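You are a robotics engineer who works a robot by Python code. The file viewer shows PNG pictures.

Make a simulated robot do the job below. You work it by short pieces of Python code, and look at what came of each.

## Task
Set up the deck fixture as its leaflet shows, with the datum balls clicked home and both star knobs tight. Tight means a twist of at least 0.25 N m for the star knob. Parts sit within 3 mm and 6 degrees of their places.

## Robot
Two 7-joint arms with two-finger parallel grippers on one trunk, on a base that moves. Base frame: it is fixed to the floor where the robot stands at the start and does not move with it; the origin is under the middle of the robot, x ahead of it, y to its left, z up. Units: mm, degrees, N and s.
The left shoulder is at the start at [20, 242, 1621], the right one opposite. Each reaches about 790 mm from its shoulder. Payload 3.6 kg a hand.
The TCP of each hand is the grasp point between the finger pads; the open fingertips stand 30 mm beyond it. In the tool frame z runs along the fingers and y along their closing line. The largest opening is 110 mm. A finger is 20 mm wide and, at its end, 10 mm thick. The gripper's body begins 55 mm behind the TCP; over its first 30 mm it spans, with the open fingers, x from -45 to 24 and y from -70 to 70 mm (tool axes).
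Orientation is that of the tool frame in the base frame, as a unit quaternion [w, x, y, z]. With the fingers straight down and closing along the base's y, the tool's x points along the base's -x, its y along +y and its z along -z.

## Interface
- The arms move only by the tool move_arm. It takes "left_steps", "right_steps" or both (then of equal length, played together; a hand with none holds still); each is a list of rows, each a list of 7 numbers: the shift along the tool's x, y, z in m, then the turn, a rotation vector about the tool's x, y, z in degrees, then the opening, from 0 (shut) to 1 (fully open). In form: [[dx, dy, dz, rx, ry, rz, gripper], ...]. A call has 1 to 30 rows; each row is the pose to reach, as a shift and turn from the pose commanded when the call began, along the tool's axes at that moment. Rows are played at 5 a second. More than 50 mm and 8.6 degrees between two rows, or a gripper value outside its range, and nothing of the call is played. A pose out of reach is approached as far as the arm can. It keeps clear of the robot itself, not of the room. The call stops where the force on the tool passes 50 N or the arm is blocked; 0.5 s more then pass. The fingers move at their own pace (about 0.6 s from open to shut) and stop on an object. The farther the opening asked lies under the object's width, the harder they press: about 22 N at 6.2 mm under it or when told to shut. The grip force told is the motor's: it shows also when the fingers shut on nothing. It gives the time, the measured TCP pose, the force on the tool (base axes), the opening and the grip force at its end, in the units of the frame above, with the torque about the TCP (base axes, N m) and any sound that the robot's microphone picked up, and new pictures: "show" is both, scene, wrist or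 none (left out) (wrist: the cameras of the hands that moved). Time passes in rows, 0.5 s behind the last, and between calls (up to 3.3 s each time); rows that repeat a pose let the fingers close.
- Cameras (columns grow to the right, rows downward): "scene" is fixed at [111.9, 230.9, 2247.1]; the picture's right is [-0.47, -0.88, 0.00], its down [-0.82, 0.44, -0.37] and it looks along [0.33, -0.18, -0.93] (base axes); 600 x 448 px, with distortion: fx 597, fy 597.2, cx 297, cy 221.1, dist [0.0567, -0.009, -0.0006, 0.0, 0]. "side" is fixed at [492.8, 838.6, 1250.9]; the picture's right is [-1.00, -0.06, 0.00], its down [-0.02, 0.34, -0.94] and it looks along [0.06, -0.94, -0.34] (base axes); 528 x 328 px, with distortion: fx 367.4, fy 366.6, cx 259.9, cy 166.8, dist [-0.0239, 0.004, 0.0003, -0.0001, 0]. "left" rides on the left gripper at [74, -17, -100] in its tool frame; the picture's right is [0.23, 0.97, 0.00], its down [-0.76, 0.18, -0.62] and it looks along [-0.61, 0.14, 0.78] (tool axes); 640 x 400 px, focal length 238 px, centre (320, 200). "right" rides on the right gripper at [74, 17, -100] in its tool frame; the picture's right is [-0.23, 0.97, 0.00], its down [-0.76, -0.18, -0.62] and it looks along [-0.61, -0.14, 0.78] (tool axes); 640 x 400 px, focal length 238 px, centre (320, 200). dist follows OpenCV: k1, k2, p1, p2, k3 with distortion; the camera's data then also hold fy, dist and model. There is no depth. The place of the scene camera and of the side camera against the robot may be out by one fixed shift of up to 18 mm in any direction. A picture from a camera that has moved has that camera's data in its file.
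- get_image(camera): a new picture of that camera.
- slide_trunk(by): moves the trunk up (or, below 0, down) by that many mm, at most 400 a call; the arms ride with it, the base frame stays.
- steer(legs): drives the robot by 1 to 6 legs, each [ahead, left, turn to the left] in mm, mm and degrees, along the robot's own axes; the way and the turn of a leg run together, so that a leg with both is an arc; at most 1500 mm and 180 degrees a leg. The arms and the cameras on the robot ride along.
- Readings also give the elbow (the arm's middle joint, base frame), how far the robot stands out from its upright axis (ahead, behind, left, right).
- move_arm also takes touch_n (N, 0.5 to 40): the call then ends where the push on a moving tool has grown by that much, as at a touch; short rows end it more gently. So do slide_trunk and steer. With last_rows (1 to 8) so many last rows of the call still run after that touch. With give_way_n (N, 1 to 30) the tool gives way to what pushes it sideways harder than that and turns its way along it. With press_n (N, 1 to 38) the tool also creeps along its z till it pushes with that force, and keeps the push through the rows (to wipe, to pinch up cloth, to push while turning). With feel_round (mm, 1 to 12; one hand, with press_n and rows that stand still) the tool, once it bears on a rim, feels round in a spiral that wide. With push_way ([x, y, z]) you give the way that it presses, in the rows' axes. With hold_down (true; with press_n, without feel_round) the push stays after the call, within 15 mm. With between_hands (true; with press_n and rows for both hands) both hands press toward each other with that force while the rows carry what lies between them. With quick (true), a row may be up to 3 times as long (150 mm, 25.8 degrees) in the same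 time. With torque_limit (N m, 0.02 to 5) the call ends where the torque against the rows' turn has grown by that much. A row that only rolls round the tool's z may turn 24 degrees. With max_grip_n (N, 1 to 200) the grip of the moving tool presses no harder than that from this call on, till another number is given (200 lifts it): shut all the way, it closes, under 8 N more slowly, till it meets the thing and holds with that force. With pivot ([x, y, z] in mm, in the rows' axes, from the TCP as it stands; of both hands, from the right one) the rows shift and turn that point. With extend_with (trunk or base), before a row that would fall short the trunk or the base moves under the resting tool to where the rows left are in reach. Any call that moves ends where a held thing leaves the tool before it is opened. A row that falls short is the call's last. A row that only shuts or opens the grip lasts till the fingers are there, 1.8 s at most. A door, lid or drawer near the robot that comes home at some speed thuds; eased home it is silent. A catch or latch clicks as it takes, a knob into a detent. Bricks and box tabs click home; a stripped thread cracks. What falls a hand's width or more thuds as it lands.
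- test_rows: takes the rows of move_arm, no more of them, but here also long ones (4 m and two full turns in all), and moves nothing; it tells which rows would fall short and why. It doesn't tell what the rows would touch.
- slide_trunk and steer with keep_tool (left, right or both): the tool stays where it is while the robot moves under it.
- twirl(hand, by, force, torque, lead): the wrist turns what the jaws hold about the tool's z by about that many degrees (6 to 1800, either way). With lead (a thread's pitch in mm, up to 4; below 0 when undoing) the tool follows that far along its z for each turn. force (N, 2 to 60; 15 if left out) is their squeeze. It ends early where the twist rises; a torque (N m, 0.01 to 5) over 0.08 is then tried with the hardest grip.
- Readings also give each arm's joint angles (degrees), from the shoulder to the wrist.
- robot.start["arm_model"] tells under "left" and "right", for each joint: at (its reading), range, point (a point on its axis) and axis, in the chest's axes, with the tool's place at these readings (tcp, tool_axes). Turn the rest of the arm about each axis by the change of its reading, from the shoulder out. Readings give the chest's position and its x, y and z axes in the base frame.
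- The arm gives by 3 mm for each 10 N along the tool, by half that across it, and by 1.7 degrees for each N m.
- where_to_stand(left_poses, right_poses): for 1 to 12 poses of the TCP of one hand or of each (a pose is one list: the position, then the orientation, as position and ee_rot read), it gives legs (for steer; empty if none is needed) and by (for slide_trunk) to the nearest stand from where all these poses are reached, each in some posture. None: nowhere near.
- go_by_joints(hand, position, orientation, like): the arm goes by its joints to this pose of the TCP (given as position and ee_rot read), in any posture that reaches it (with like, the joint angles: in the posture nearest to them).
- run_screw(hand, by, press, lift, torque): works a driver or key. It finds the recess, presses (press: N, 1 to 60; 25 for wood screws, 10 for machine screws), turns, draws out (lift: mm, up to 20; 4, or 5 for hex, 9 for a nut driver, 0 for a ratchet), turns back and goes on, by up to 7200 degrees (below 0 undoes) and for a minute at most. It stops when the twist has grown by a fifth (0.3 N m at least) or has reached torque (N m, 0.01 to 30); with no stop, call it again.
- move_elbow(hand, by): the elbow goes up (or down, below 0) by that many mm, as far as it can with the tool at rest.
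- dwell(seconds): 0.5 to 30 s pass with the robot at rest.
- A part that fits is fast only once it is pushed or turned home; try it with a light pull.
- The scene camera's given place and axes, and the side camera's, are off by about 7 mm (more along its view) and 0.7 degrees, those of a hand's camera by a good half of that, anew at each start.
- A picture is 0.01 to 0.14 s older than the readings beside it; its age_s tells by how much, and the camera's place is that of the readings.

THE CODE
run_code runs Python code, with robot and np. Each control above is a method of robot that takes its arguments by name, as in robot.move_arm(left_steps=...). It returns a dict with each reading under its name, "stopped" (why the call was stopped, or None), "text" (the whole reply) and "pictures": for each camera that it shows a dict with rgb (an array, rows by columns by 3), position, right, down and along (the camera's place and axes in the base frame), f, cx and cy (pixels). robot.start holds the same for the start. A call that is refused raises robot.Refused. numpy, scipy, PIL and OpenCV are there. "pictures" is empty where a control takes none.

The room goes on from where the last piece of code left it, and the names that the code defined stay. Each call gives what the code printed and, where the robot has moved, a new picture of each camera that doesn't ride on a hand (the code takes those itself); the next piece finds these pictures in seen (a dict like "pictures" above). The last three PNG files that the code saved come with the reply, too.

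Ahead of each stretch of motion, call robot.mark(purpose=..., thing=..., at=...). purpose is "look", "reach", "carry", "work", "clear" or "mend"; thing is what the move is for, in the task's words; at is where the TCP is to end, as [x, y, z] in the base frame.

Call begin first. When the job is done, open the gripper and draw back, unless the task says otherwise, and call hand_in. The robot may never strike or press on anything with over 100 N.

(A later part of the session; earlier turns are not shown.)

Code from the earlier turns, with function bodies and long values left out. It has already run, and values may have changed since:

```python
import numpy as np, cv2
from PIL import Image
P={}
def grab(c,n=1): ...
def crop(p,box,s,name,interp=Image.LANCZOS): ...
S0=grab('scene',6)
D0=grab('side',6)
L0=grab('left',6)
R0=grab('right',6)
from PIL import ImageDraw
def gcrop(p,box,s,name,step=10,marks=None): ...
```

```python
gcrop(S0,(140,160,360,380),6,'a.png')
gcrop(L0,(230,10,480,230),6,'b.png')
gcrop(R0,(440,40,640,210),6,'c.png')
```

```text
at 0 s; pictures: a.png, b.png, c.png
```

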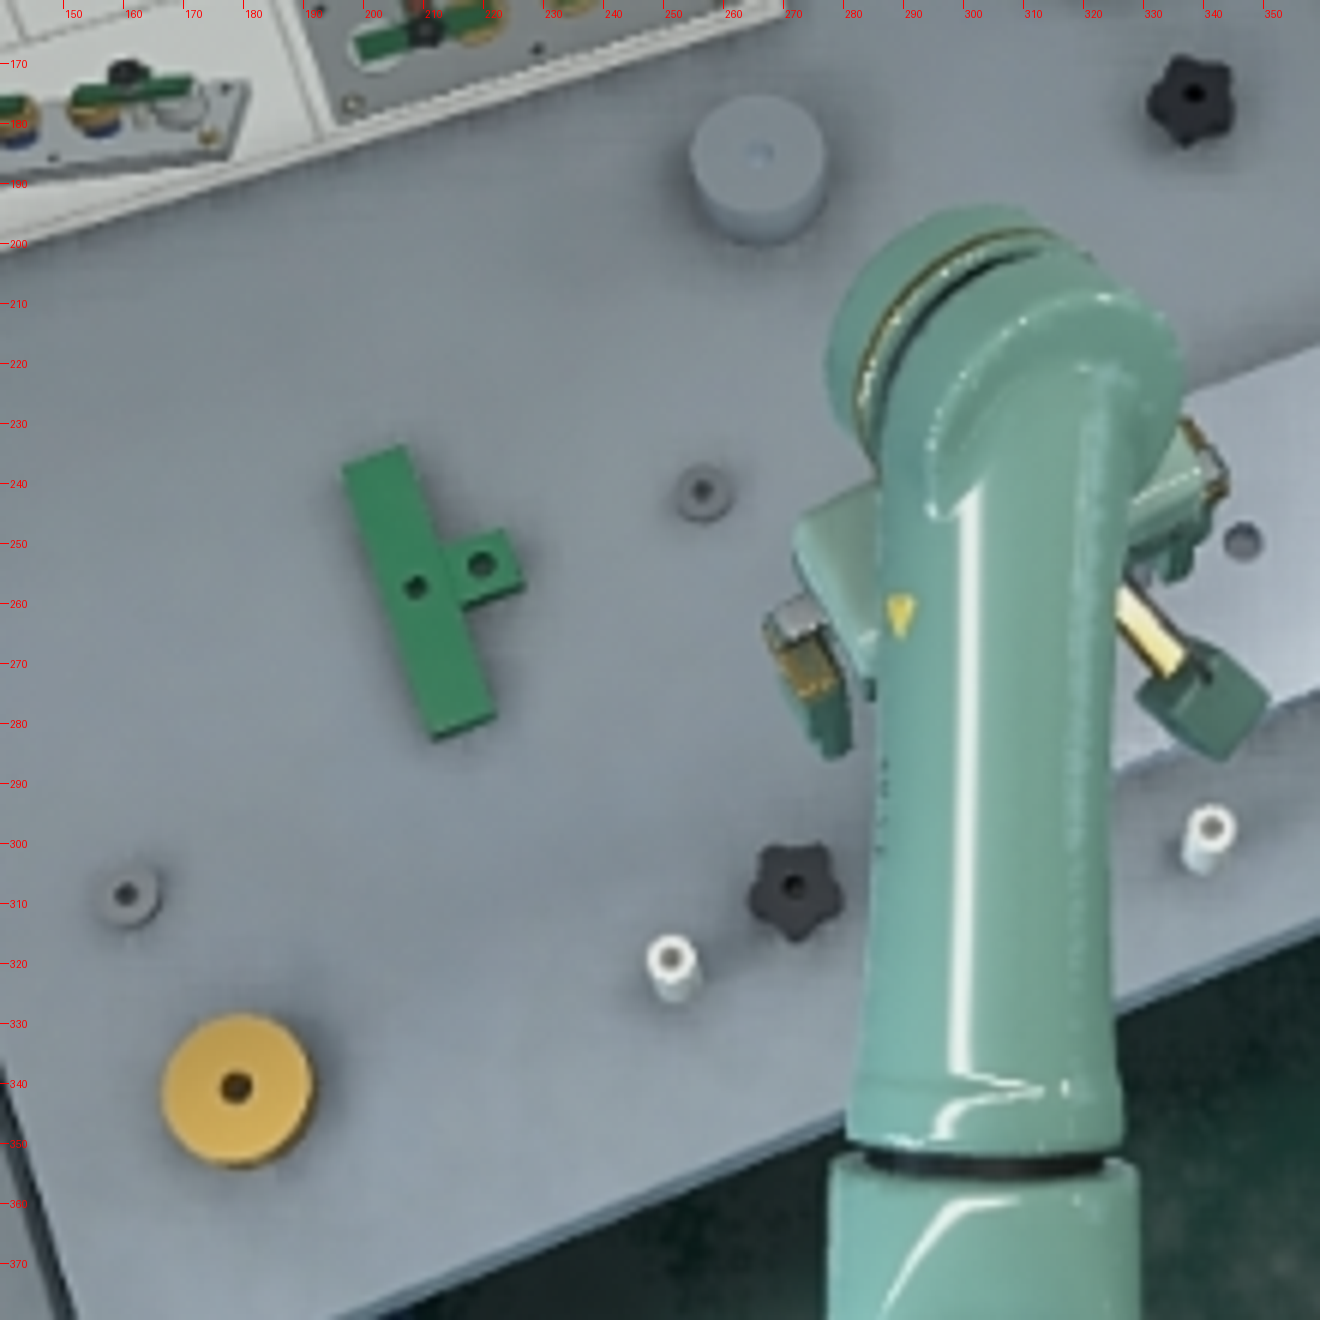

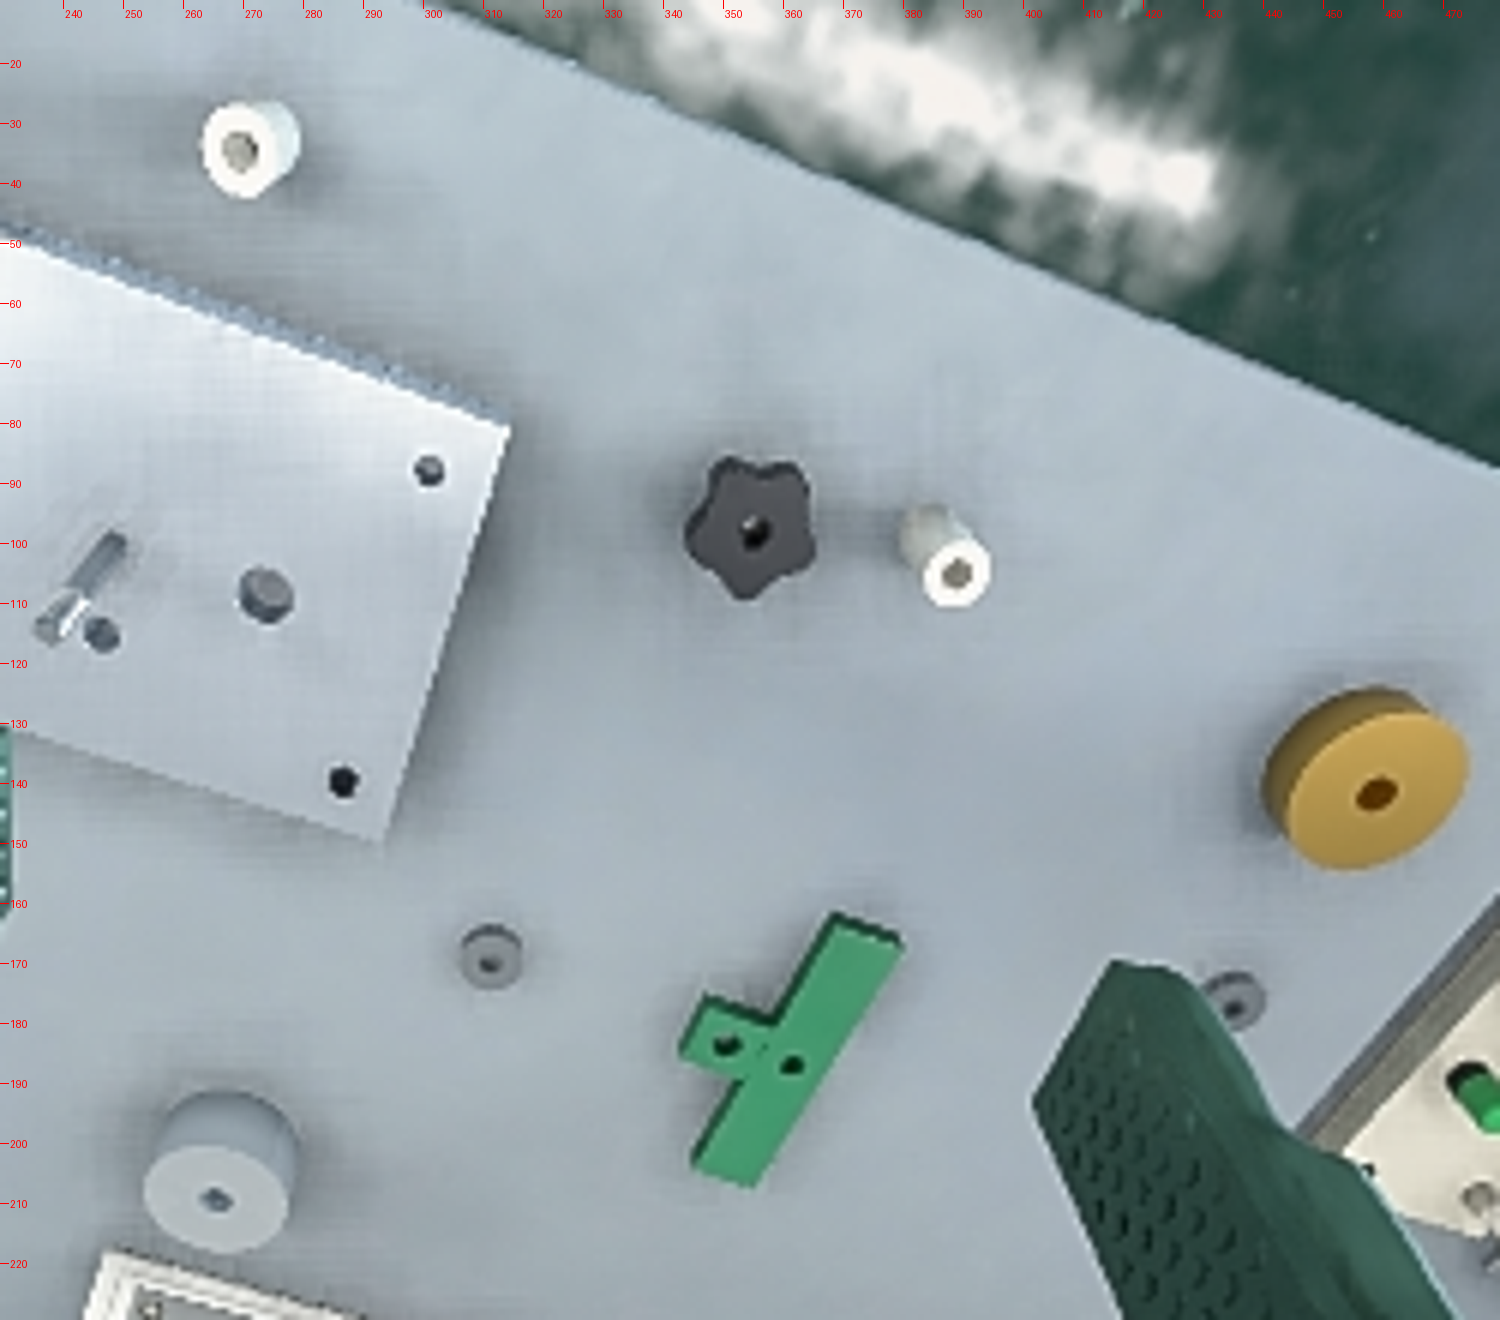

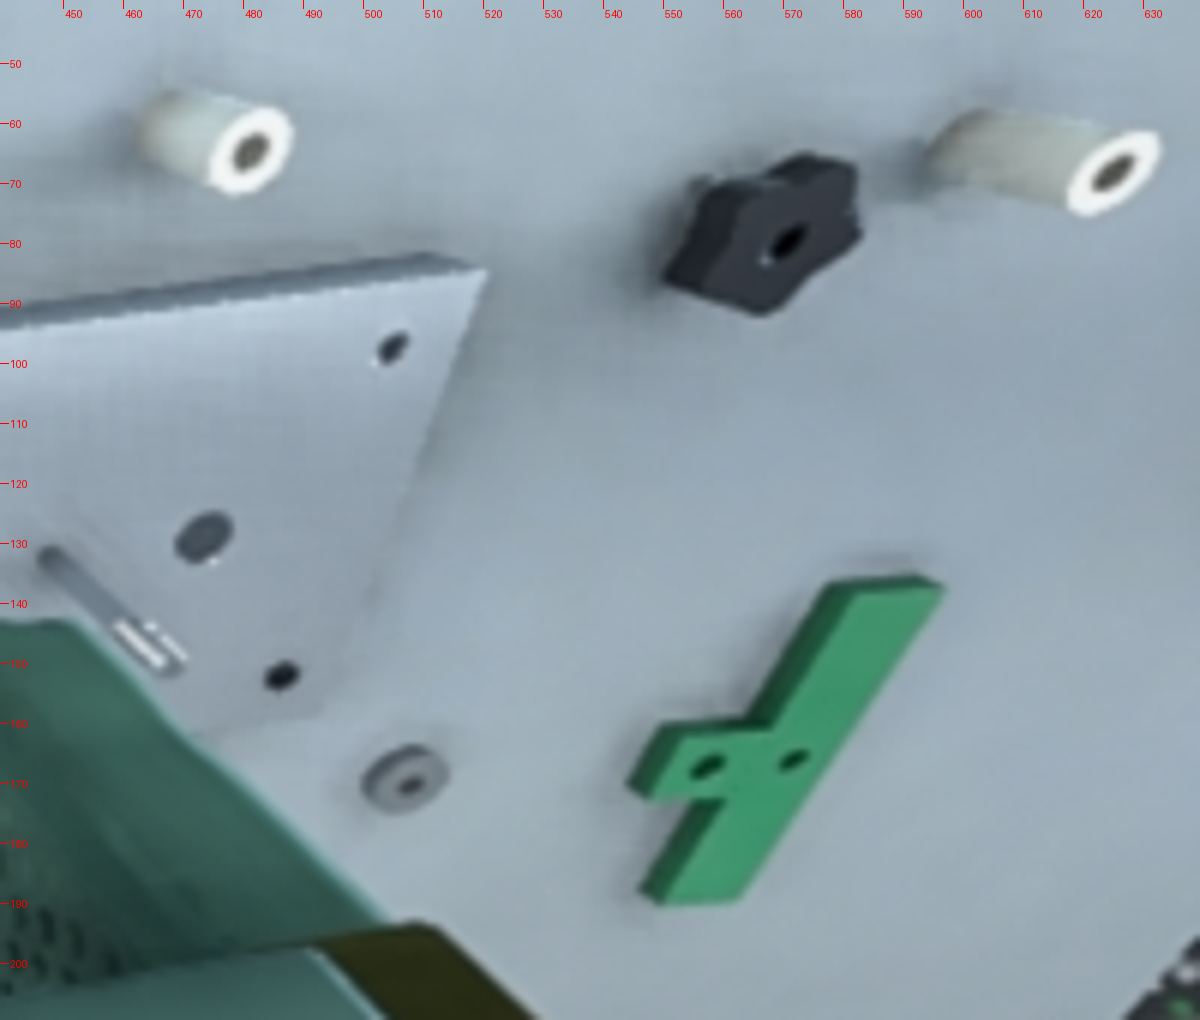

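```python
gcrop(D0,(200,120,340,260),10,'a.png')
gcrop(D0,(145,145,250,235),12,'b.png')
gcrop(D0,(170,220,330,328),9,'c.png')
```

```text
at 0 s; pictures: a.png, b.png, c.png
```

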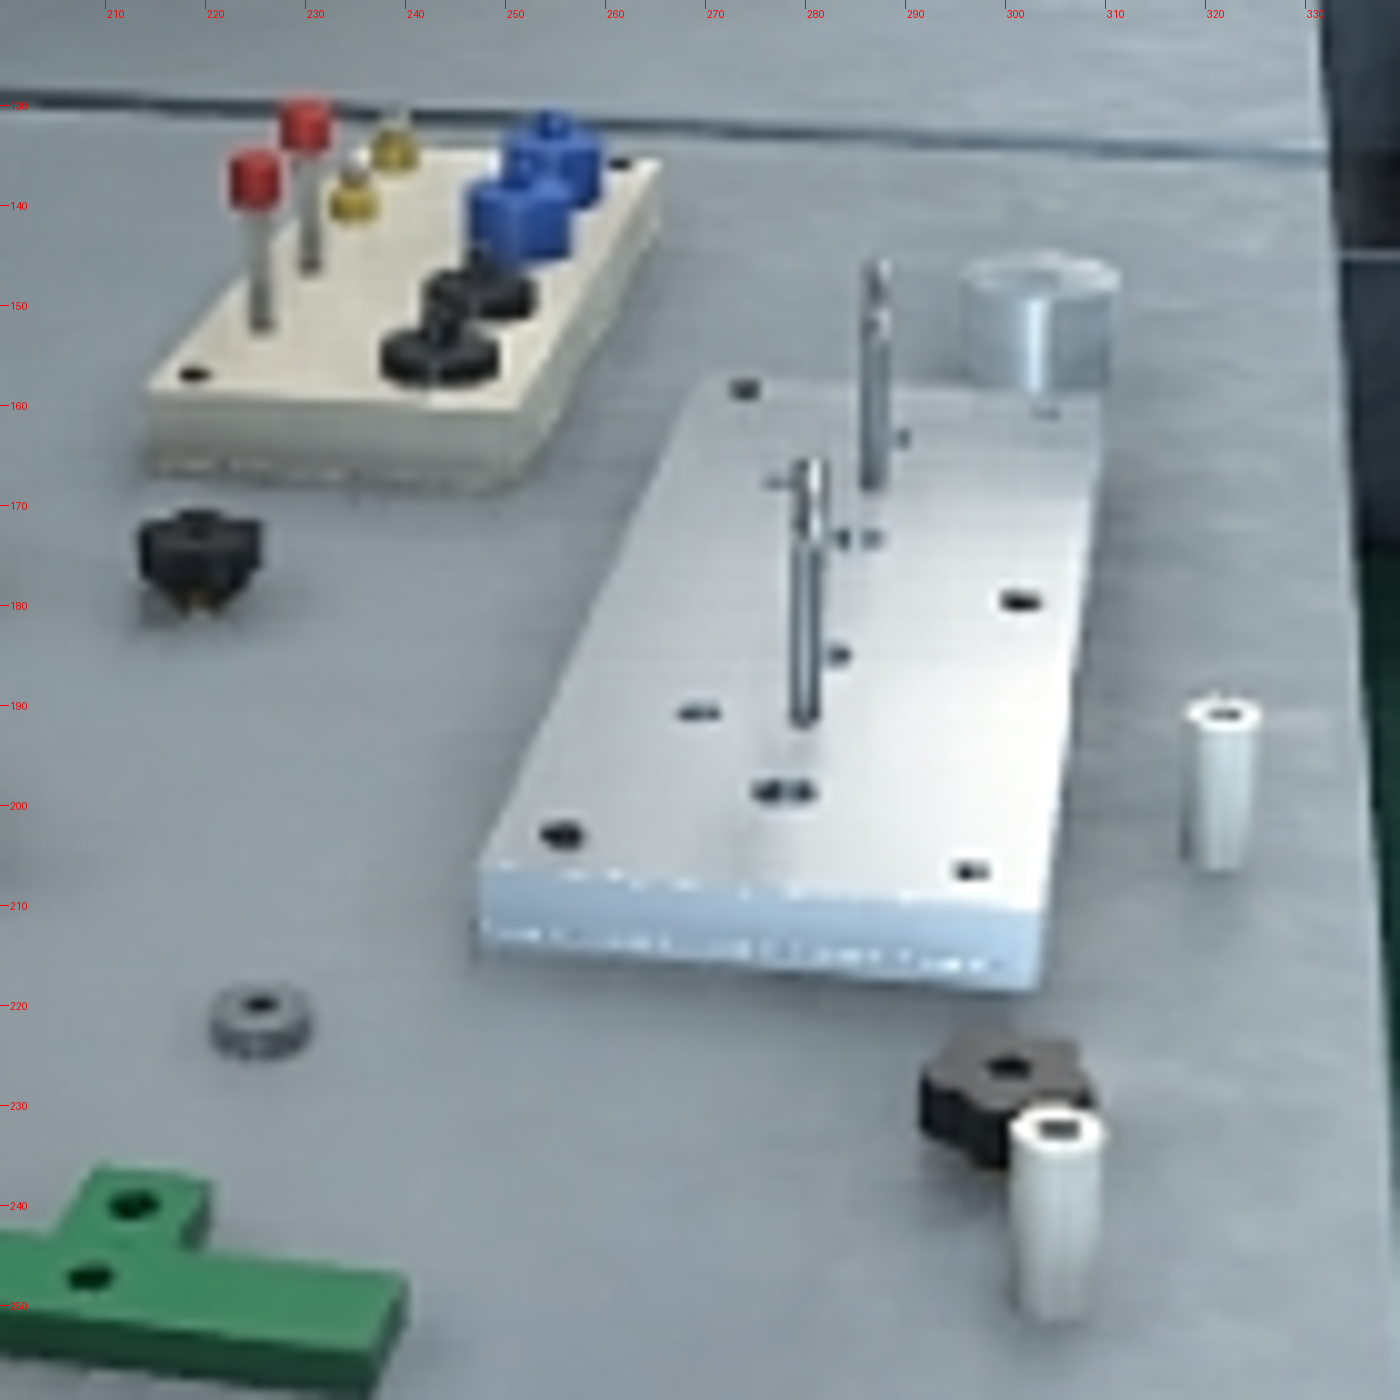

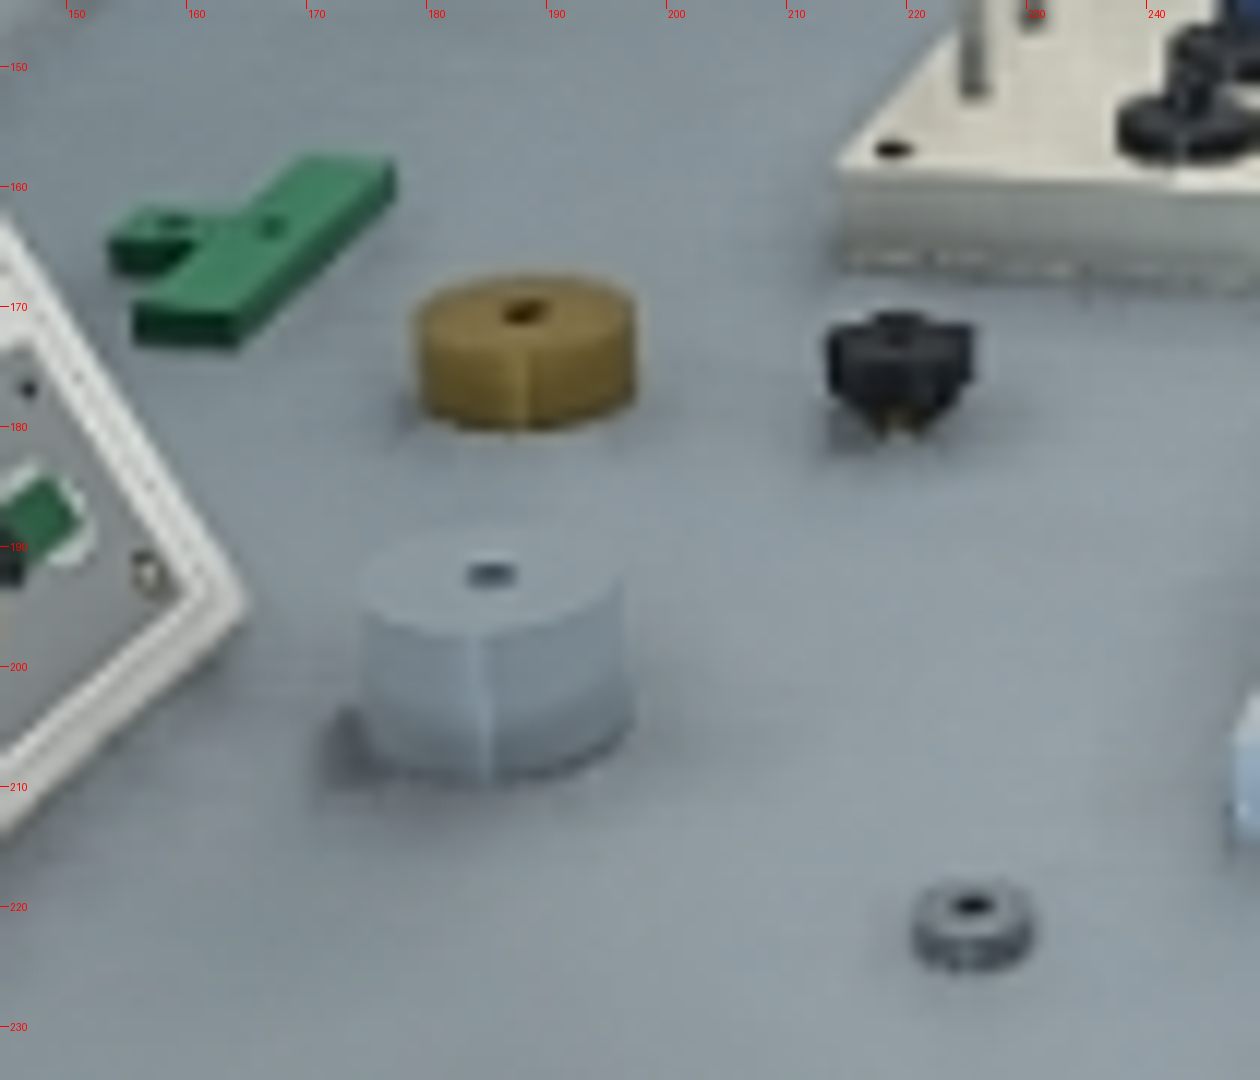

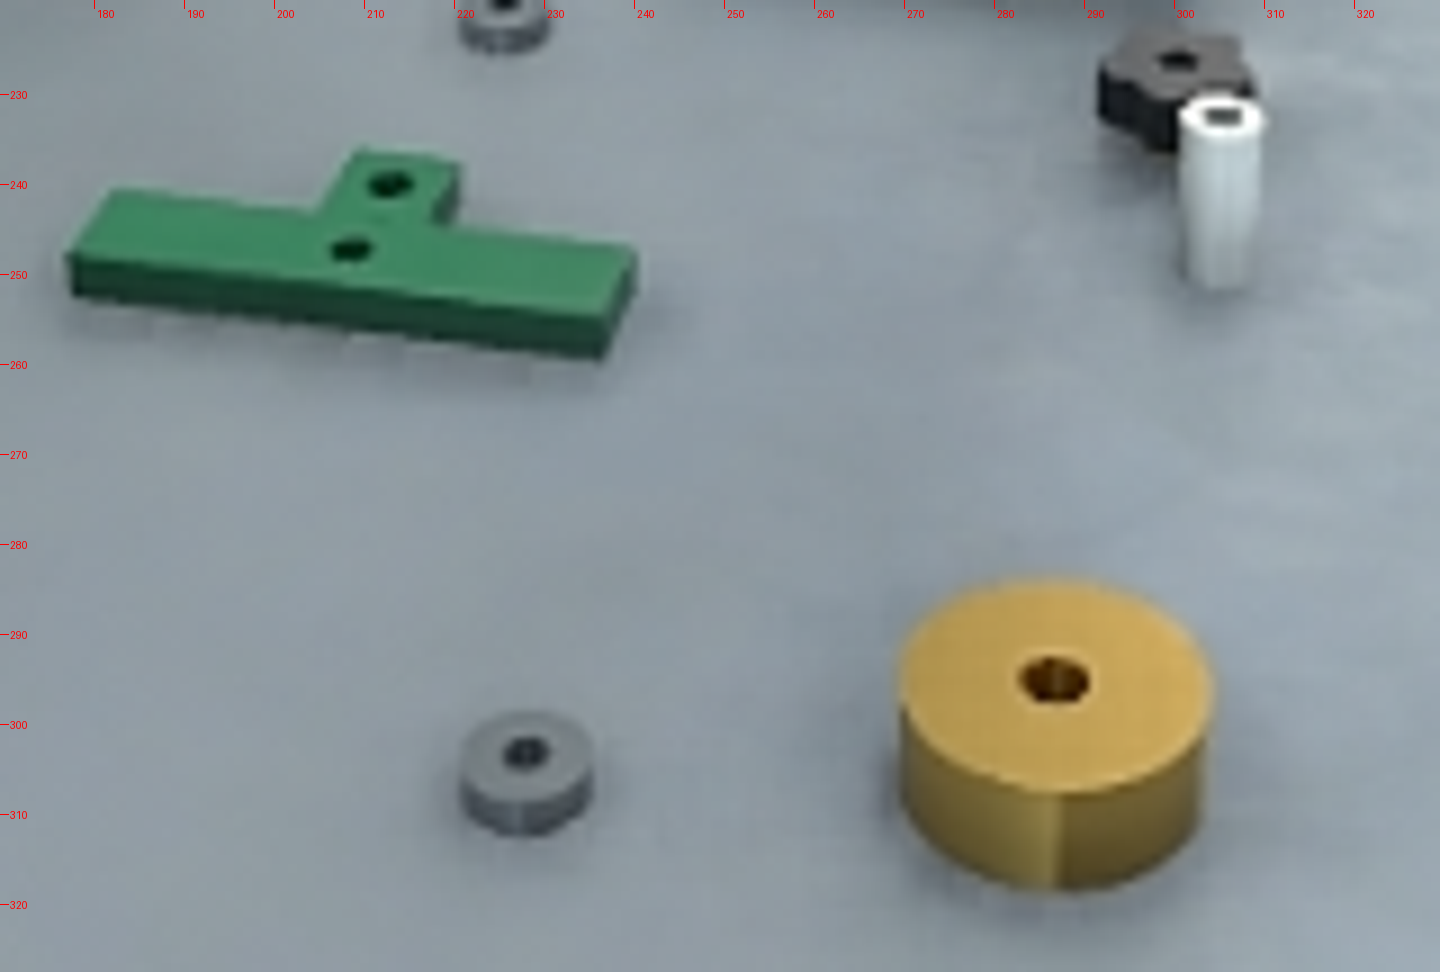

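```python
from scipy.spatial.transform import Rotation as Rot
from scipy.optimize import least_squares
np.set_printoptions(precision=2,suppress=True,linewidth=160)
r=robot.get_image(camera='left'); print({k:v for k,v in r.items() if k not in('pictures',)})
print({k:v for k,v in r['pictures']['left'].items() if k!='rgb'})
print({k:v for k,v in L0.items() if k!='rgb'})
VIEWS={}; OBS={}
def addview(name,cam,p): VIEWS[name]=(cam,p); OBS.setdefault(name,{})
def addobs(view,box,s,d):
    for k,v in d.items(): OBS[view][k]=np.array([box[0]+v[0]/s-0.5,box[1]+v[1]/s-0.5])
addview('S0','scene',S0);addview('D0','side',D0);addview('L0','left',L0);addview('R0','right',R0)
addobs('S0',(300,80),6,dict(strapR=(211,162),tabR=(186,114),goldR=(146,387),knobR=(234,573),rsL=(450,410),rsR=(1134,373),rBL=(407,399),rBR=(1043,165),rFR=(1177,387),rFL=(531,636),scrR=(707,734),hRo=(680,869),pR=(552,849),hRi=(482,944),hLi=(283,1021),scrF=(437,1093),studRt=(609,840),studRb=(583,908),cBR=(725,686),sleeveR=(252,1307)))
addobs('S0',(140,160),6,dict(silverL=(760,153),washerA=(702,490),strapL=(416,586),tabL=(482,564),washerB=(126,894),goldL=(236,1087),sleeveL=(671,958),knobL=(794,885)))
addobs('L0',(0,0),5,dict(dR=(347,14),hRo=(530,257),scrR=(433,382),studRt=(524,359),studRb=(683,313),pR=(697,402),hRi=(837,362),scrF=(981,242),hLi=(1115,458),studLb=(1243,504),studLt=(1191,573),pL=(1235,579),hLo=(1372,546),dL=(1508,442),scrL=(1436,701),cFL=(1576,407),cBL=(1470,752),cBR=(391,417),sleeveR=(1350,175),washerA=(1558,853),silverL=(1330,1049),rsL=(627,856),rFL=(627,627),rBL=(671,889)))
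addobs('L0',(230,10),6,dict(knobL=(755,532),sleeveL=(957,573),goldL=(1376,793),washerB=(1234,1008),strapL=(792,1065),tabL=(726,1045)))
addobs('R0',(210,40),5,dict(silverR=(161,490),dR=(454,416),hRo=(574,534),scrR=(497,660),hRi=(816,505),scrF=(952,350),dL=(1477,290),hLo=(1319,447),scrL=(1384,563),studRt=(716,619),studRb=(694,521),studLb=(1191,465),studLt=(1293,553),cFR=(394,372),cBR=(461,700),cFL=(1556,227),sleeveR=(1359,126),washerA=(1492,654),rFL=(640,789)))
addobs('R0',(440,40),6,dict(knobL=(789,241),sleeveL=(1113,173),strapL=(793,760),tabL=(707,767)))
addobs('D0',(200,120),10,dict(scrR=(745,389),dR=(1045,412),scrF=(1020,601),pL=(699,713),hLo=(785,791),scrL=(562,834),dL=(970,871),hRi=(857,538),studLb=(804,718),studLt=(809,462),studRb=(874,485),studRt=(878,262),sleeveR=(1224,713),sleeveL=(1058,1129),knobL=(1009,1066),washerA=(260,1004),tabL=(133,1205),strapL=(91,1277),rsL=(194,374),rsR=(620,163),cBL=(479,864),cFL=(1042,910),silverR=(1040,272),rFL=(517,411),rBL=(147,388),rFR=(661,161)))
addobs('D0',(145,145),12,dict(strapR=(271,226),tabR=(174,221),goldR=(524,312),knobR=(899,334),silverL=(491,574)))
addobs('D0',(170,220),9,dict(washerB=(526,752),goldL=(1055,680)))
CAL={c:np.zeros(6) for c in ['scene','side','left','right']}
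def campose(cam,p,cal=None):
    cal=CAL[cam] if cal is None else cal
    R=np.array([p['right'],p['down'],p['along']]).T
    u,s,vt=np.linalg.svd(R); R=u@vt
    return np.array(p['position'])+R@cal[:3], R@Rot.from_rotvec(np.radians(cal[3:6])).as_matrix()
def proj(cam,p,X,cal=None,pose=None):
    C,R=campose(cam,p,cal) if pose is None else pose
    q=(np.atleast_2d(X)-C)@R
    x=q[:,0]/q[:,2]; y=q[:,1]/q[:,2]
    if 'dist' in p:
        k1,k2,p1,p2,k3=p['dist']; r2=x*x+y*y; f=1+k1*r2+k2*r2**2+k3*r2**3
        x,y=x*f+2*p1*x*y+p2*(r2+2*x*x), y*f+p1*(r2+2*y*y)+2*p2*x*y
    return np.stack([p['f']*x+p['cx']-0.5,p.get('fy',p['f'])*y+p['cy']-0.5],1)
def ray(cam,p,uv):
    C,R=campose(cam,p)
    K=np.array([[p['f'],0,p['cx']-0.5],[0,p.get('fy',p['f']),p['cy']-0.5],[0,0,1]])
    n=cv2.undistortPoints(np.array(uv,float).reshape(-1,1,2),K,np.array(p.get('dist',np.zeros(5)),float)).reshape(-1,2)[0]
    d=R@np.array([n[0],n[1],1]); return C,d/np.linalg.norm(d)
def onz(cam,p,uv,z):
    C,d=ray(cam,p,uv); return C+d*(z-C[2])/d[2]
def tri(rays):
    A=np.zeros((3,3));b=np.zeros(3)
    for C,d in rays:
        M=np.eye(3)-np.outer(d,d);A+=M;b+=M@C
    return np.linalg.solve(A,b)
PTS={}
PLANE=['scrR','scrL','scrF','dL','dR','hLo','hLi','hRi','hRo','pL','pR','studLb','studRb','cFL','cFR','cBL','cBR']
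def bundle(verbose=True):
    names=sorted({k for v in OBS for k in OBS[v]})
    names=[n for n in names if sum(n in OBS[v] for v in OBS)>=2]
    for n in names:
        if n not in PTS: PTS[n]=tri([ray(VIEWS[v][0],VIEWS[v][1],OBS[v][n]) for v in OBS if n in OBS[v]])
    cams=list(CAL)
    x0=np.concatenate([np.concatenate([CAL[c] for c in cams]),np.concatenate([PTS[n] for n in names])])
    idx={n:i for i,n in enumerate(names)}
    def f(x,det=False):
        cal={c:x[6*i:6*i+6] for i,c in enumerate(cams)}; X=x[24:].reshape(-1,3); res=[]
        for v in OBS:
            ns=[n for n in OBS[v] if n in idx]
            if not ns: continue
            cam,p=VIEWS[v]
            e=proj(cam,p,X[[idx[n] for n in ns]],cal[cam])-np.array([OBS[v][n] for n in ns])
            if det: print(v,'rms',np.sqrt((e**2).mean()).round(2),[(n,ee.round(1).tolist()) for n,ee in zip(ns,e) if abs(ee).max()>0.7])
            res.append(e.ravel()/0.3)
        for c in cams:
            s=np.array([2.5,2.5,2.5,.3,.3,.3]) if c in('left','right') else np.array([10,10,10,.5,.5,.5])
            res.append(cal[c]/s)
        z=X[[idx[n] for n in PLANE if n in idx],2]; res.append((z-z.mean())/0.3)
        return np.concatenate(res)
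    s=least_squares(f,x0,loss='soft_l1')
    for i,c in enumerate(cams): CAL[c]=s.x[6*i:6*i+6]
    for n in names: PTS[n]=s.x[24:].reshape(-1,3)[idx[n]]
    if verbose:
        f(s.x,True); print(CAL)
        for n in names: print(n,PTS[n])
bundle()
```

```text
{'stopped': None, 'text': 'taken', 'taken': ''}
{'position': array([ 334.3,   33.6, 1313.6]), 'right': array([-0.23,  0.97,  0.  ]), 'down': array([0.76, 0.18, 0.62]), 'along': array([ 0.61,  0.14, -0.78]), 'f': 237.6, 'cx': 320.0, 'cy': 200.0, 'age_s': 0.023}
{'position': array([ 334.3,   33.6, 1313.6]), 'right': array([-0.23,  0.97,  0.  ]), 'down': array([0.76, 0.18, 0.62]), 'along': array([ 0.61,  0.14, -0.78]), 'f': 237.6, 'cx': 320.0, 'cy': 200.0, 'age_s': 0.023}
S0 rms 0.13 []
D0 rms 0.12 []
L0 rms 0.11 []
R0 rms 0.12 []
{'scene': array([  0.66,  -7.21, -10.19,  -0.02,  -0.12,  -0.06]), 'side': array([  1.72, -12.08,   0.13,  -0.43,   0.1 ,  -0.26]), 'left': array([-0.61, -3.35,  8.94, -0.11, -0.13, -0.09]), 'right': array([ 0.88,  1.21, -2.77,  0.36,  0.47,  0.3 ])}
cBL [566.79  31.59 863.9 ]
cBR [ 526.21 -347.85  863.82]
cFL [431.72  45.8  863.81]
dL [447.54  25.65 863.78]
dR [ 410.47 -318.11  863.81]
goldL [474.48 348.75 863.51]
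goldR [ 770.08 -201.39  862.67]
hLi [ 483.65 -106.67  863.87]
hLo [493.27 -16.56 863.77]
hRi [ 473.74 -196.28  863.82]
hRo [ 464.03 -286.32  863.84]
knobL [442.4  122.29 864.02]
knobR [ 671.76 -190.27  863.66]
pL [516.81 -64.24 863.85]
pR [ 497.13 -244.26  863.89]
rBL [ 706.38 -296.59  871.38]
rFL [ 583.54 -283.7   871.18]
rFR [ 552.01 -594.92  870.7 ]
rsL [ 692.65 -310.55  871.57]
rsR [ 566.35 -581.42  872.92]
scrF [ 427.29 -146.24  863.99]
scrL [547.8   14.92 863.96]
scrR [ 510.7  -329.2   863.99]
silverL [729.03  -8.9  876.85]
silverR [ 407.21 -423.92  878.92]
sleeveL [435.83 178.89 881.64]
sleeveR [381.76 -32.11 881.87]
strapL [630.45 201.47 852.93]
strapR [ 862.41 -287.12  853.09]
studLb [488.99 -62.19 863.94]
studLt [488.39 -61.27 936.75]
studRb [ 469.13 -241.96  863.97]
studRt [ 469.54 -242.04  937.14]
tabL [626.81 173.5  852.84]
tabR [ 890.39 -289.67  852.87]
washerA [614.21  77.9  848.88]
washerB [569.14 357.38 849.46]
at 0 s; pictures: none, as the robot has not moved
```

```python
MOUNT={}
for h,sg in (('left',-1),('right',1)):
    p=L0 if h=='left' else R0
    Rt=Rot.from_quat([0,1,0,0]).as_matrix()
    print(h,'cam in tool',Rt.T@(p['position']-np.array(robot.start[h+'_position'])), [ (Rt.T@p[k]).round(4).tolist() for k in('right','down','along')])
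def tips(h,p,w=110):
    T=np.array(robot.start[h+'_position']); Rt=Rot.from_quat([0,1,0,0]).as_matrix()
    X=np.array([[sx*10,sy*w/2,30] for sy in(-1,1) for sx in(-1,1)])
    return (Rt@X.T).T+T
for h,p in (('left',L0),('right',R0)):
    print(h,proj(h,p,tips(h,p),np.zeros(6)),proj(h,p,tips(h,p)))
m=list(proj('left',L0,tips('left',L0),np.zeros(6)))
a=gcrop(L0,(190,110,260,200),10,'a.png',marks=m); b=gcrop(L0,(380,150,450,240),10,'a.png',marks=m)
im=Image.new('RGB',(1400,900)); im.paste(a,(0,0)); im.paste(b,(700,0)); im.save('a.png')
m=list(proj('right',R0,tips('right',R0),np.zeros(6)))
a=gcrop(R0,(190,150,260,240),10,'b.png',marks=m); b=gcrop(R0,(385,110,455,200),10,'b.png',marks=m)
im=Image.new('RGB',(1400,900)); im.paste(a,(0,0)); im.paste(b,(700,0)); im.save('b.png')
```

```text
left cam in tool [  74.4  -16.  -102.1] [[0.2261, 0.9741, -0.0007], [-0.7623, 0.1764, -0.6227], [-0.6065, 0.1413, 0.7824]]
right cam in tool [  73.8   16.4 -100.7] [[-0.2269, 0.9739, 0.0013], [-0.7619, -0.1767, -0.6231], [-0.6067, -0.1424, 0.7821]]
left [[228.37 159.95]
 [228.14 129.99]
 [391.67 191.71]
 [404.46 167.32]] [[224.22 162.53]
 [223.55 130.77]
 [397.33 196.03]
 [411.43 170.51]]
right [[246.2  192.25]
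 [233.18 167.7 ]
 [410.92 160.18]
 [411.15 129.93]] [[244.   192.48]
 [231.07 168.26]
 [405.34 160.16]
 [405.07 130.58]]
at 0 s; pictures: a.png, b.png
```

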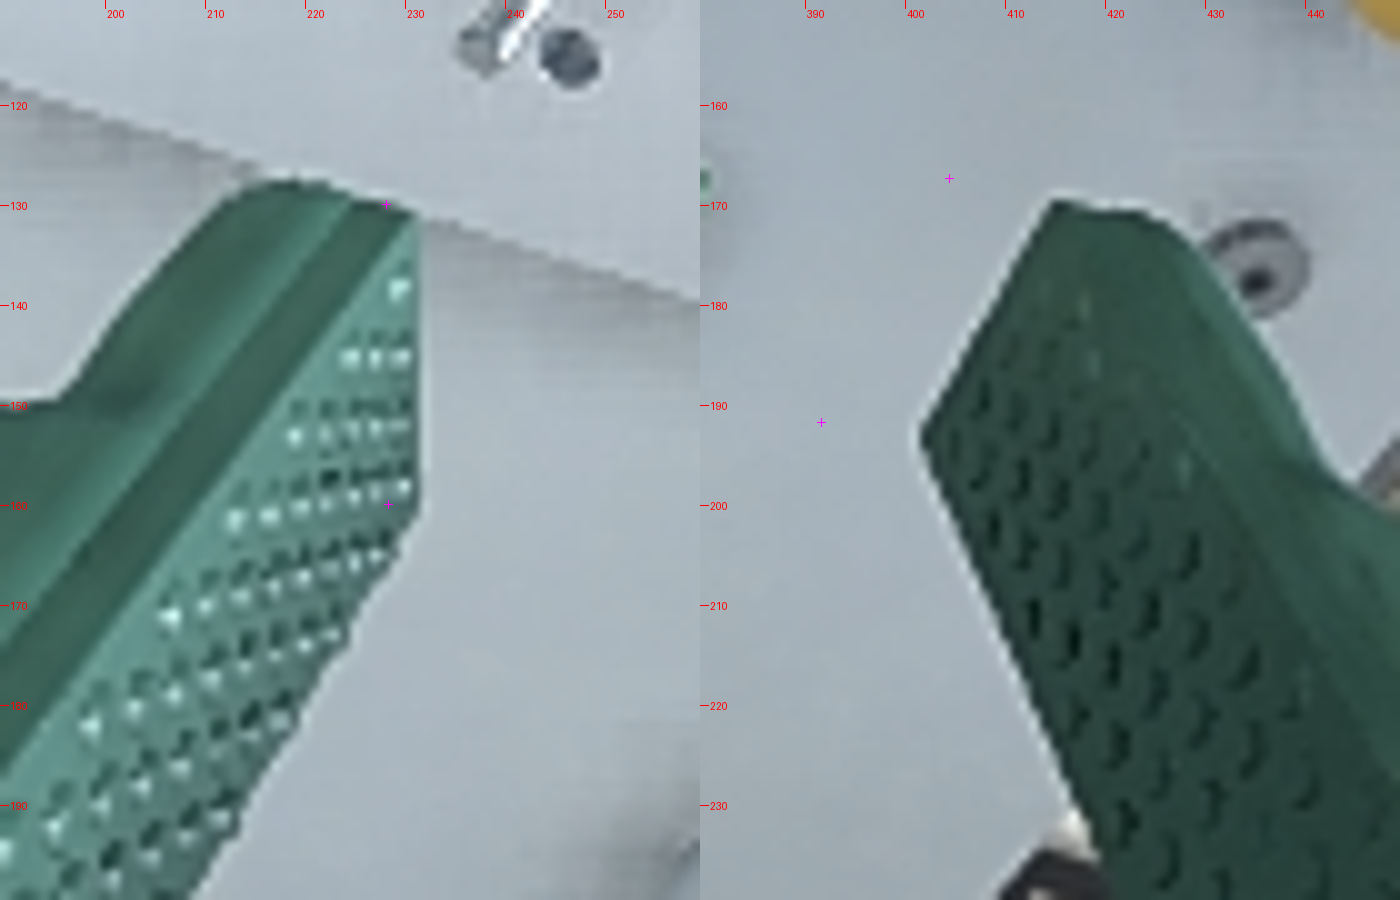

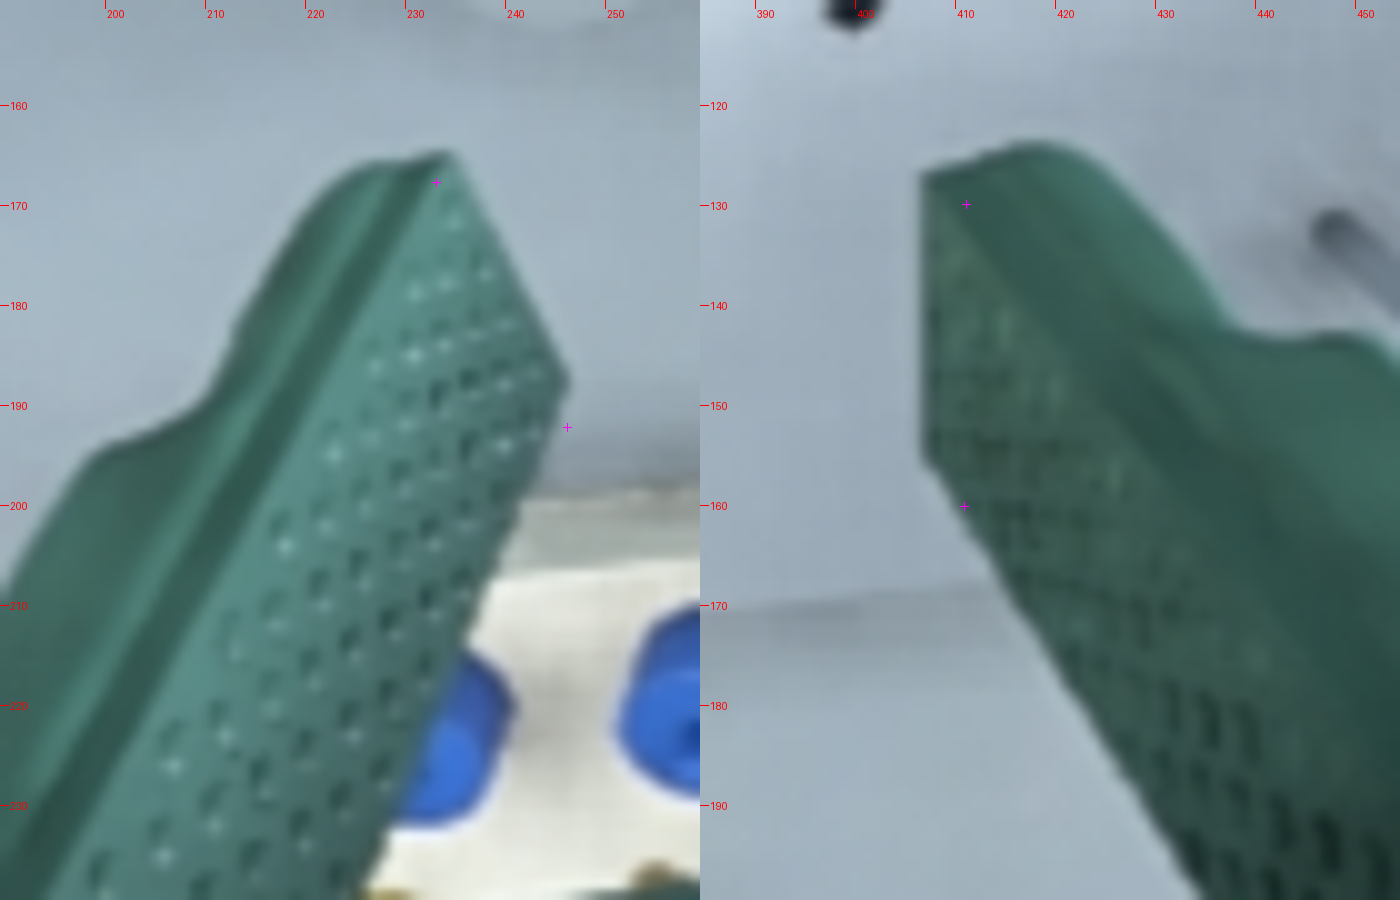

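```python
def nominal(h):
    sg=-1 if h=='left' else 1
    pos=np.array([74.,17*sg,-100.])
    R=np.array([[-sg*0.2265,0.974,0],[-0.762,-sg*0.1765,-0.6229],[-0.6066,-sg*0.1415,0.7823]]).T
    u,s,vt=np.linalg.svd(R); return pos,u@vt
def toolcam(h):
    pos,R=nominal(h); return dict(position=pos,right=R[:,0],down=R[:,1],along=R[:,2],f=237.6,cx=320.,cy=200.)
def toolpose_of(h,p):
    pos,Rm=nominal(h); C,R=campose(h,p,np.zeros(6)); Rt=R@Rm.T; return C-Rt@pos,Rt
TIPOBS={'left':[((10,-55,30),(231.3,130.7)),((-10,-55,30),(231.5,161.0)),((10,55,30),(415,169.4)),((-10,55,30),(401.3,193.2))],
'right':[((10,-55,30),(234.8,164.4)),((-10,-55,30),(246.6,187.7)),((10,55,30),(406.6,126.8)),((-10,55,30),(406.8,155.3))]}
VCORR={}
def bundle(verbose=True,show=True):
    names=sorted({k for v in OBS for k in OBS[v]})
    names=[n for n in names if sum(n in OBS[v] for v in OBS)>=2]
    for n in names:
        if n not in PTS: PTS[n]=tri([ray(VIEWS[v][0],VIEWS[v][1],OBS[v][n]) for v in OBS if n in OBS[v]])
    cams=list(CAL); hv=[v for v in OBS if VIEWS[v][0] in('left','right')]
    n0=27+6*len(hv)
    x0=np.concatenate([np.concatenate([CAL[c] for c in cams]),np.zeros(3),np.concatenate([VCORR.get(v,np.zeros(6)) for v in hv]),np.concatenate([PTS[n] for n in names])])
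    idx={n:i for i,n in enumerate(names)}
    def f(x,det=False):
        cal={c:x[6*i:6*i+6] for i,c in enumerate(cams)}; X=x[n0:].reshape(-1,3); res=[]
        for v in OBS:
            ns=[n for n in OBS[v] if n in idx]
            cam,p=VIEWS[v]; cc=cal[cam]
            if v in hv:
                vc=x[27+6*hv.index(v):33+6*hv.index(v)]; cc=cc+vc; res.append(vc/np.array([.5,.5,.5,.08,.08,.08]))
            if not ns: continue
            e=proj(cam,p,X[[idx[n] for n in ns]],cc)-np.array([OBS[v][n] for n in ns])
            if det: print(v,'rms',np.sqrt((e**2).mean()).round(2),[(n,ee.round(1).tolist()) for n,ee in zip(ns,e) if abs(ee).max()>0.7], vc if v in hv else '')
            e=e.ravel()/0.25
            res.append(np.sign(e)*np.sqrt(2*4*(np.sqrt(1+e*e/4)-1)))
        for h in TIPOBS:
            T=np.array([t[0] for t in TIPOBS[h]],float); T=T+np.stack([np.sign(T[:,0])*x[24],np.sign(T[:,1])*x[25],0*T[:,0]+x[26]],1)
            e=proj(h,toolcam(h),T,cal[h])-np.array([t[1] for t in TIPOBS[h]])
            if det: print('tips',h,e.ravel())
            res.append(e.ravel()/0.3)
        res.append(x[24:27]/0.5)
        for c in cams:
            s=np.array([2.5,2.5,4,.3,.3,.3]) if c in('left','right') else np.array([10,10,12,.5,.5,.5])
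            res.append(cal[c]/s)
        z=X[[idx[n] for n in PLANE if n in idx],2]; res.append((z-z.mean())/0.2)
        return np.concatenate(res)
    s=least_squares(f,x0)
    for i,c in enumerate(cams): CAL[c]=s.x[6*i:6*i+6]
    for i,v in enumerate(hv): VCORR[v]=s.x[27+6*i:33+6*i]
    for n in names: PTS[n]=s.x[n0:].reshape(-1,3)[idx[n]]
    if verbose:
        f(s.x,True); print(CAL,'tipgeo',s.x[24:27],'cost',s.cost)
        cov=np.linalg.inv(s.jac.T@s.jac); sd=np.sqrt(np.diag(cov))
        if show:
            for n in names: print(n,PTS[n],sd[n0+3*idx[n]:n0+3*idx[n]+3])
bundle()
```

```text
S0 rms 0.12 [] 
D0 rms 0.12 [] 
L0 rms 0.11 [] [-0.13  0.06  0.37 -0.01 -0.   -0.07]
R0 rms 0.12 [] [ 0.03 -0.14 -0.34  0.05  0.04  0.04]
tips left [ 0.06 -0.03 -0.08 -0.29 -0.04 -0.05  0.06  0.38]
tips right [-0.09  0.03  0.18  0.06 -0.01  0.04 -0.08 -0.04]
{'scene': array([  4.05, -10.16, -14.23,  -0.01,  -0.19,   0.02]), 'side': array([  0.45, -17.05,   0.38,  -0.44,   0.14,  -0.19]), 'left': array([-2.87, -1.39,  4.91, -0.23, -0.13,  0.03]), 'right': array([-1.43,  4.84, -4.58,  0.33,  0.47,  0.33])} tipgeo [-0.4  -0.06  0.15] cost 37.696558603840934
cBL [567.79  29.36 868.15] [1.68 0.91 2.12]
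cBR [ 526.68 -349.9   868.1 ] [1.58 1.12 2.13]
cFL [432.65  43.71 868.08] [1.27 0.83 2.12]
dL [448.42  23.52 868.07] [1.3  0.78 2.12]
dR [ 411.04 -320.    868.08] [1.27 0.96 2.12]
goldL [475.69 346.86 867.88] [1.53 1.83 2.2 ]
goldR [ 770.84 -203.72  867.2 ] [2.38 1.3  2.57]
hLi [ 484.4  -108.82  868.13] [1.41 0.68 2.12]
hLo [494.12 -18.76 868.06] [1.41 0.73 2.12]
hRi [ 474.4  -198.4   868.09] [1.37 0.71 2.12]
hRo [ 464.6  -288.35  868.11] [1.37 0.9  2.12]
knobL [443.37 120.24 868.28] [1.33 1.01 2.17]
knobR [ 672.5  -192.53  868.1 ] [2.02 1.17 2.45]
pL [517.64 -66.45 868.11] [1.5  0.74 2.12]
pR [ 497.74 -246.38  868.14] [1.47 0.87 2.12]
rBL [ 707.   -298.93  875.88] [2.15 1.29 2.46]
rFL [ 584.06 -285.94  875.51] [1.71 0.99 2.26]
rFR [ 552.14 -596.83  875.14] [1.88 2.28 2.64]
rsL [ 693.24 -312.87  876.04] [2.11 1.32 2.46]
rsR [ 566.61 -583.43  877.26] [1.88 2.22 2.61]
scrF [ 428.01 -148.34  868.21] [1.24 0.61 2.12]
scrL [548.73  12.72 868.2 ] [1.58 0.82 2.12]
scrR [ 511.22 -331.28  868.22] [1.52 1.05 2.12]
silverL [730.03 -11.23 881.41] [2.21 0.98 2.35]
silverR [ 407.72 -425.74  883.18] [1.34 1.46 2.37]
sleeveL [436.84 176.87 885.92] [1.32 1.17 2.14]
sleeveR [382.57 -34.22 886.02] [1.13 0.62 2.05]
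strapL [631.6  199.36 857.38] [1.92 1.36 2.32]
strapR [ 863.08 -289.48  857.71] [2.77 1.62 2.78]
studLb [489.8  -64.36 868.18] [1.4  0.67 2.12]
studLt [489.14 -63.55 940.97] [1.27 0.6  1.91]
studRb [ 469.74 -244.05  868.2 ] [1.37 0.79 2.12]
studRt [ 470.05 -244.21  941.38] [1.25 0.74 1.93]
tabL [627.93 171.38 857.27] [1.89 1.28 2.31]
tabR [ 891.07 -292.05  857.52] [2.88 1.67 2.83]
washerA [615.23  75.73 853.26] [1.82 1.01 2.3 ]
washerB [570.42 355.46 853.98] [1.81 1.92 2.27]
at 0 s; pictures: none, as the robot has not moved
```

```python
def Rdown(yaw): return Rot.from_euler('z',yaw,degrees=True).as_matrix()@np.diag([-1.,1,-1])
def quat(R): q=Rot.from_matrix(R).as_quat(); return [float(q[3]),float(q[0]),float(q[1]),float(q[2])]
def Rq(q): return Rot.from_quat([q[1],q[2],q[3],q[0]]).as_matrix()
def pose7(p,yaw): return [float(v) for v in p]+quat(Rdown(yaw))
def zof(view,uv,xy):
    cam,p=VIEWS[view]; C,d=ray(cam,p,uv); t=((np.array(xy)-C[:2])@d[:2])/(d[:2]@d[:2]); return (C+t*d)
def cp(box,s,X,Y): return (box[0]+X/s-0.5,box[1]+Y/s-0.5)
print('plate bottom FL',zof('D0',cp((200,120),10,1040,991),PTS['cFL'][:2]))
print('plate bottom FL (R0)',zof('R0',cp((440,40),6,432,253),PTS['cFL'][:2]))
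Lp=[pose7([437,177,895],-6),pose7([383,-34,895],-6),pose7([476,347,880],-96),pose7([730,-11,885],-96),pose7([632,185,880],-6),pose7([570,355,878],-6),pose7([470,-244,1020],-6),pose7([490,-64,1020],-96)]
Rp=[pose7([863,-300,880],84),pose7([771,-204,880],84),pose7([408,-426,885],84),pose7([650,-560,910],84),pose7([448,24,900],84),pose7([411,-320,900],84),pose7([490,-64,1020],-6),pose7([470,-244,1020],84)]
print(robot.where_to_stand(left_poses=Lp,right_poses=Rp))
print(robot.where_to_stand(left_poses=Lp,right_poses=Rp[1:]))
print(robot.where_to_stand(left_poses=Lp[:3]+Lp[6:],right_poses=Rp[2:]))
```

```text
plate bottom FL [431.71  43.78 846.17]
plate bottom FL (R0) [433.77  43.1  844.58]
{'stopped': None, 'text': 'legs: None\nby: None', 'legs': None, 'by': None, 'pictures': {}}
{'stopped': None, 'text': 'legs: None\nby: None', 'legs': None, 'by': None, 'pictures': {}}
{'stopped': None, 'text': 'legs: [[75.0, -150.0, 0.0]]\nby: -500.0', 'legs': [[75.0, -150.0, 0.0]], 'by': -500.0, 'pictures': {}}
at 0 s; pictures: scene, side
```

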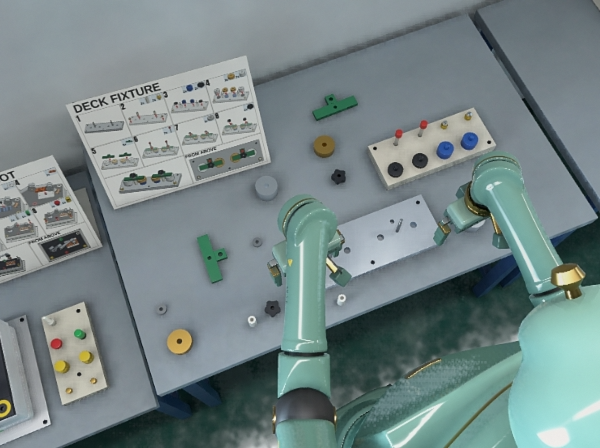

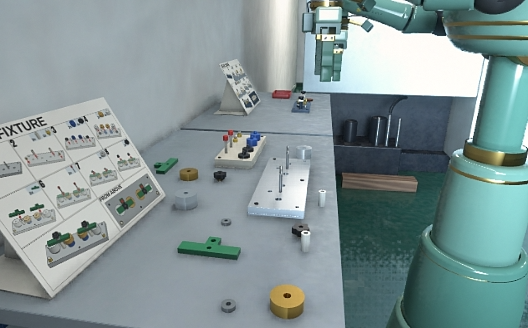

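```python
for p in Lp: print('L',p[:3],robot.where_to_stand(left_poses=[p])['text'].replace('\n',' '))
for p in Rp: print('R',p[:3],robot.where_to_stand(right_poses=[p])['text'].replace('\n',' '))
AM=robot.start['arm_model']
def fk(h,q):
    m=AM[h]; R=np.eye(3); t=np.zeros(3); pts=[]; axs=[]
    for i in range(7):
        a=np.array(m['axis'][i]); a=a/np.linalg.norm(a); p=np.array(m['point'][i])
        pts.append(R@p+t); axs.append(R@a)
        Ri=Rot.from_rotvec(a*np.radians(q[i]-m['at'][i])).as_matrix()
        t=R@(p-Ri@p)+t; R=R@Ri
    return R@np.array(m['tcp'])+t, R@np.array(m['tool_axes']).T, np.array(pts), np.array(axs)
for h in AM:
    p,R,pts,ax=fk(h,AM[h]['at']); print(h,p,np.linalg.norm(np.diff(pts,axis=0),axis=1), np.linalg.norm(pts[3]-pts[1]),np.linalg.norm(pts[5]-pts[3]))
```

```text
L [437.0, 177.0, 895.0] legs: [] by: -300.0
L [383.0, -34.0, 895.0] legs: [] by: -400.0
L [476.0, 347.0, 880.0] legs: [] by: -400.0
L [730.0, -11.0, 885.0] legs: [[225.0, -150.0, 0.0]] by: -400.0
L [632.0, 185.0, 880.0] legs: [[75.0, 0.0, 0.0]] by: -500.0
L [570.0, 355.0, 878.0] legs: [[75.0, 0.0, 0.0]] by: -400.0
L [470.0, -244.0, 1020.0] legs: [[150.0, -150.0, 0.0]] by: -300.0
L [490.0, -64.0, 1020.0] legs: [[75.0, -75.0, 0.0]] by: -300.0
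R [863.0, -300.0, 880.0] legs: [[225.0, -75.0, 0.0], [0.0, 0.0, 30.0]] by: -400.0
R [771.0, -204.0, 880.0] legs: [[150.0, 0.0, 0.0], [0.0, 0.0, 15.0]] by: -500.0
R [408.0, -426.0, 885.0] legs: [] by: -300.0
R [650.0, -560.0, 910.0] legs: [[150.0, -75.0, 0.0]] by: -500.0
R [448.0, 24.0, 900.0] legs: [] by: -500.0
R [411.0, -320.0, 900.0] legs: [] by: -300.0
R [490.0, -64.0, 1020.0] legs: [[75.0, 0.0, 0.0]] by: -200.0
R [470.0, -244.0, 1020.0] legs: [] by: -300.0
left [ 408.    49.8 -408.1] [ 68.    93.55 220.38  96.61 195.86  55.  ] 313.35444787013955 289.45103212806134
right [ 341.5 -271.4 -445.7] [ 68.1   93.57 220.43  96.64 195.82  55.  ] 313.43262433894785 289.4334465814205
at 0 s; pictures: scene, side
```

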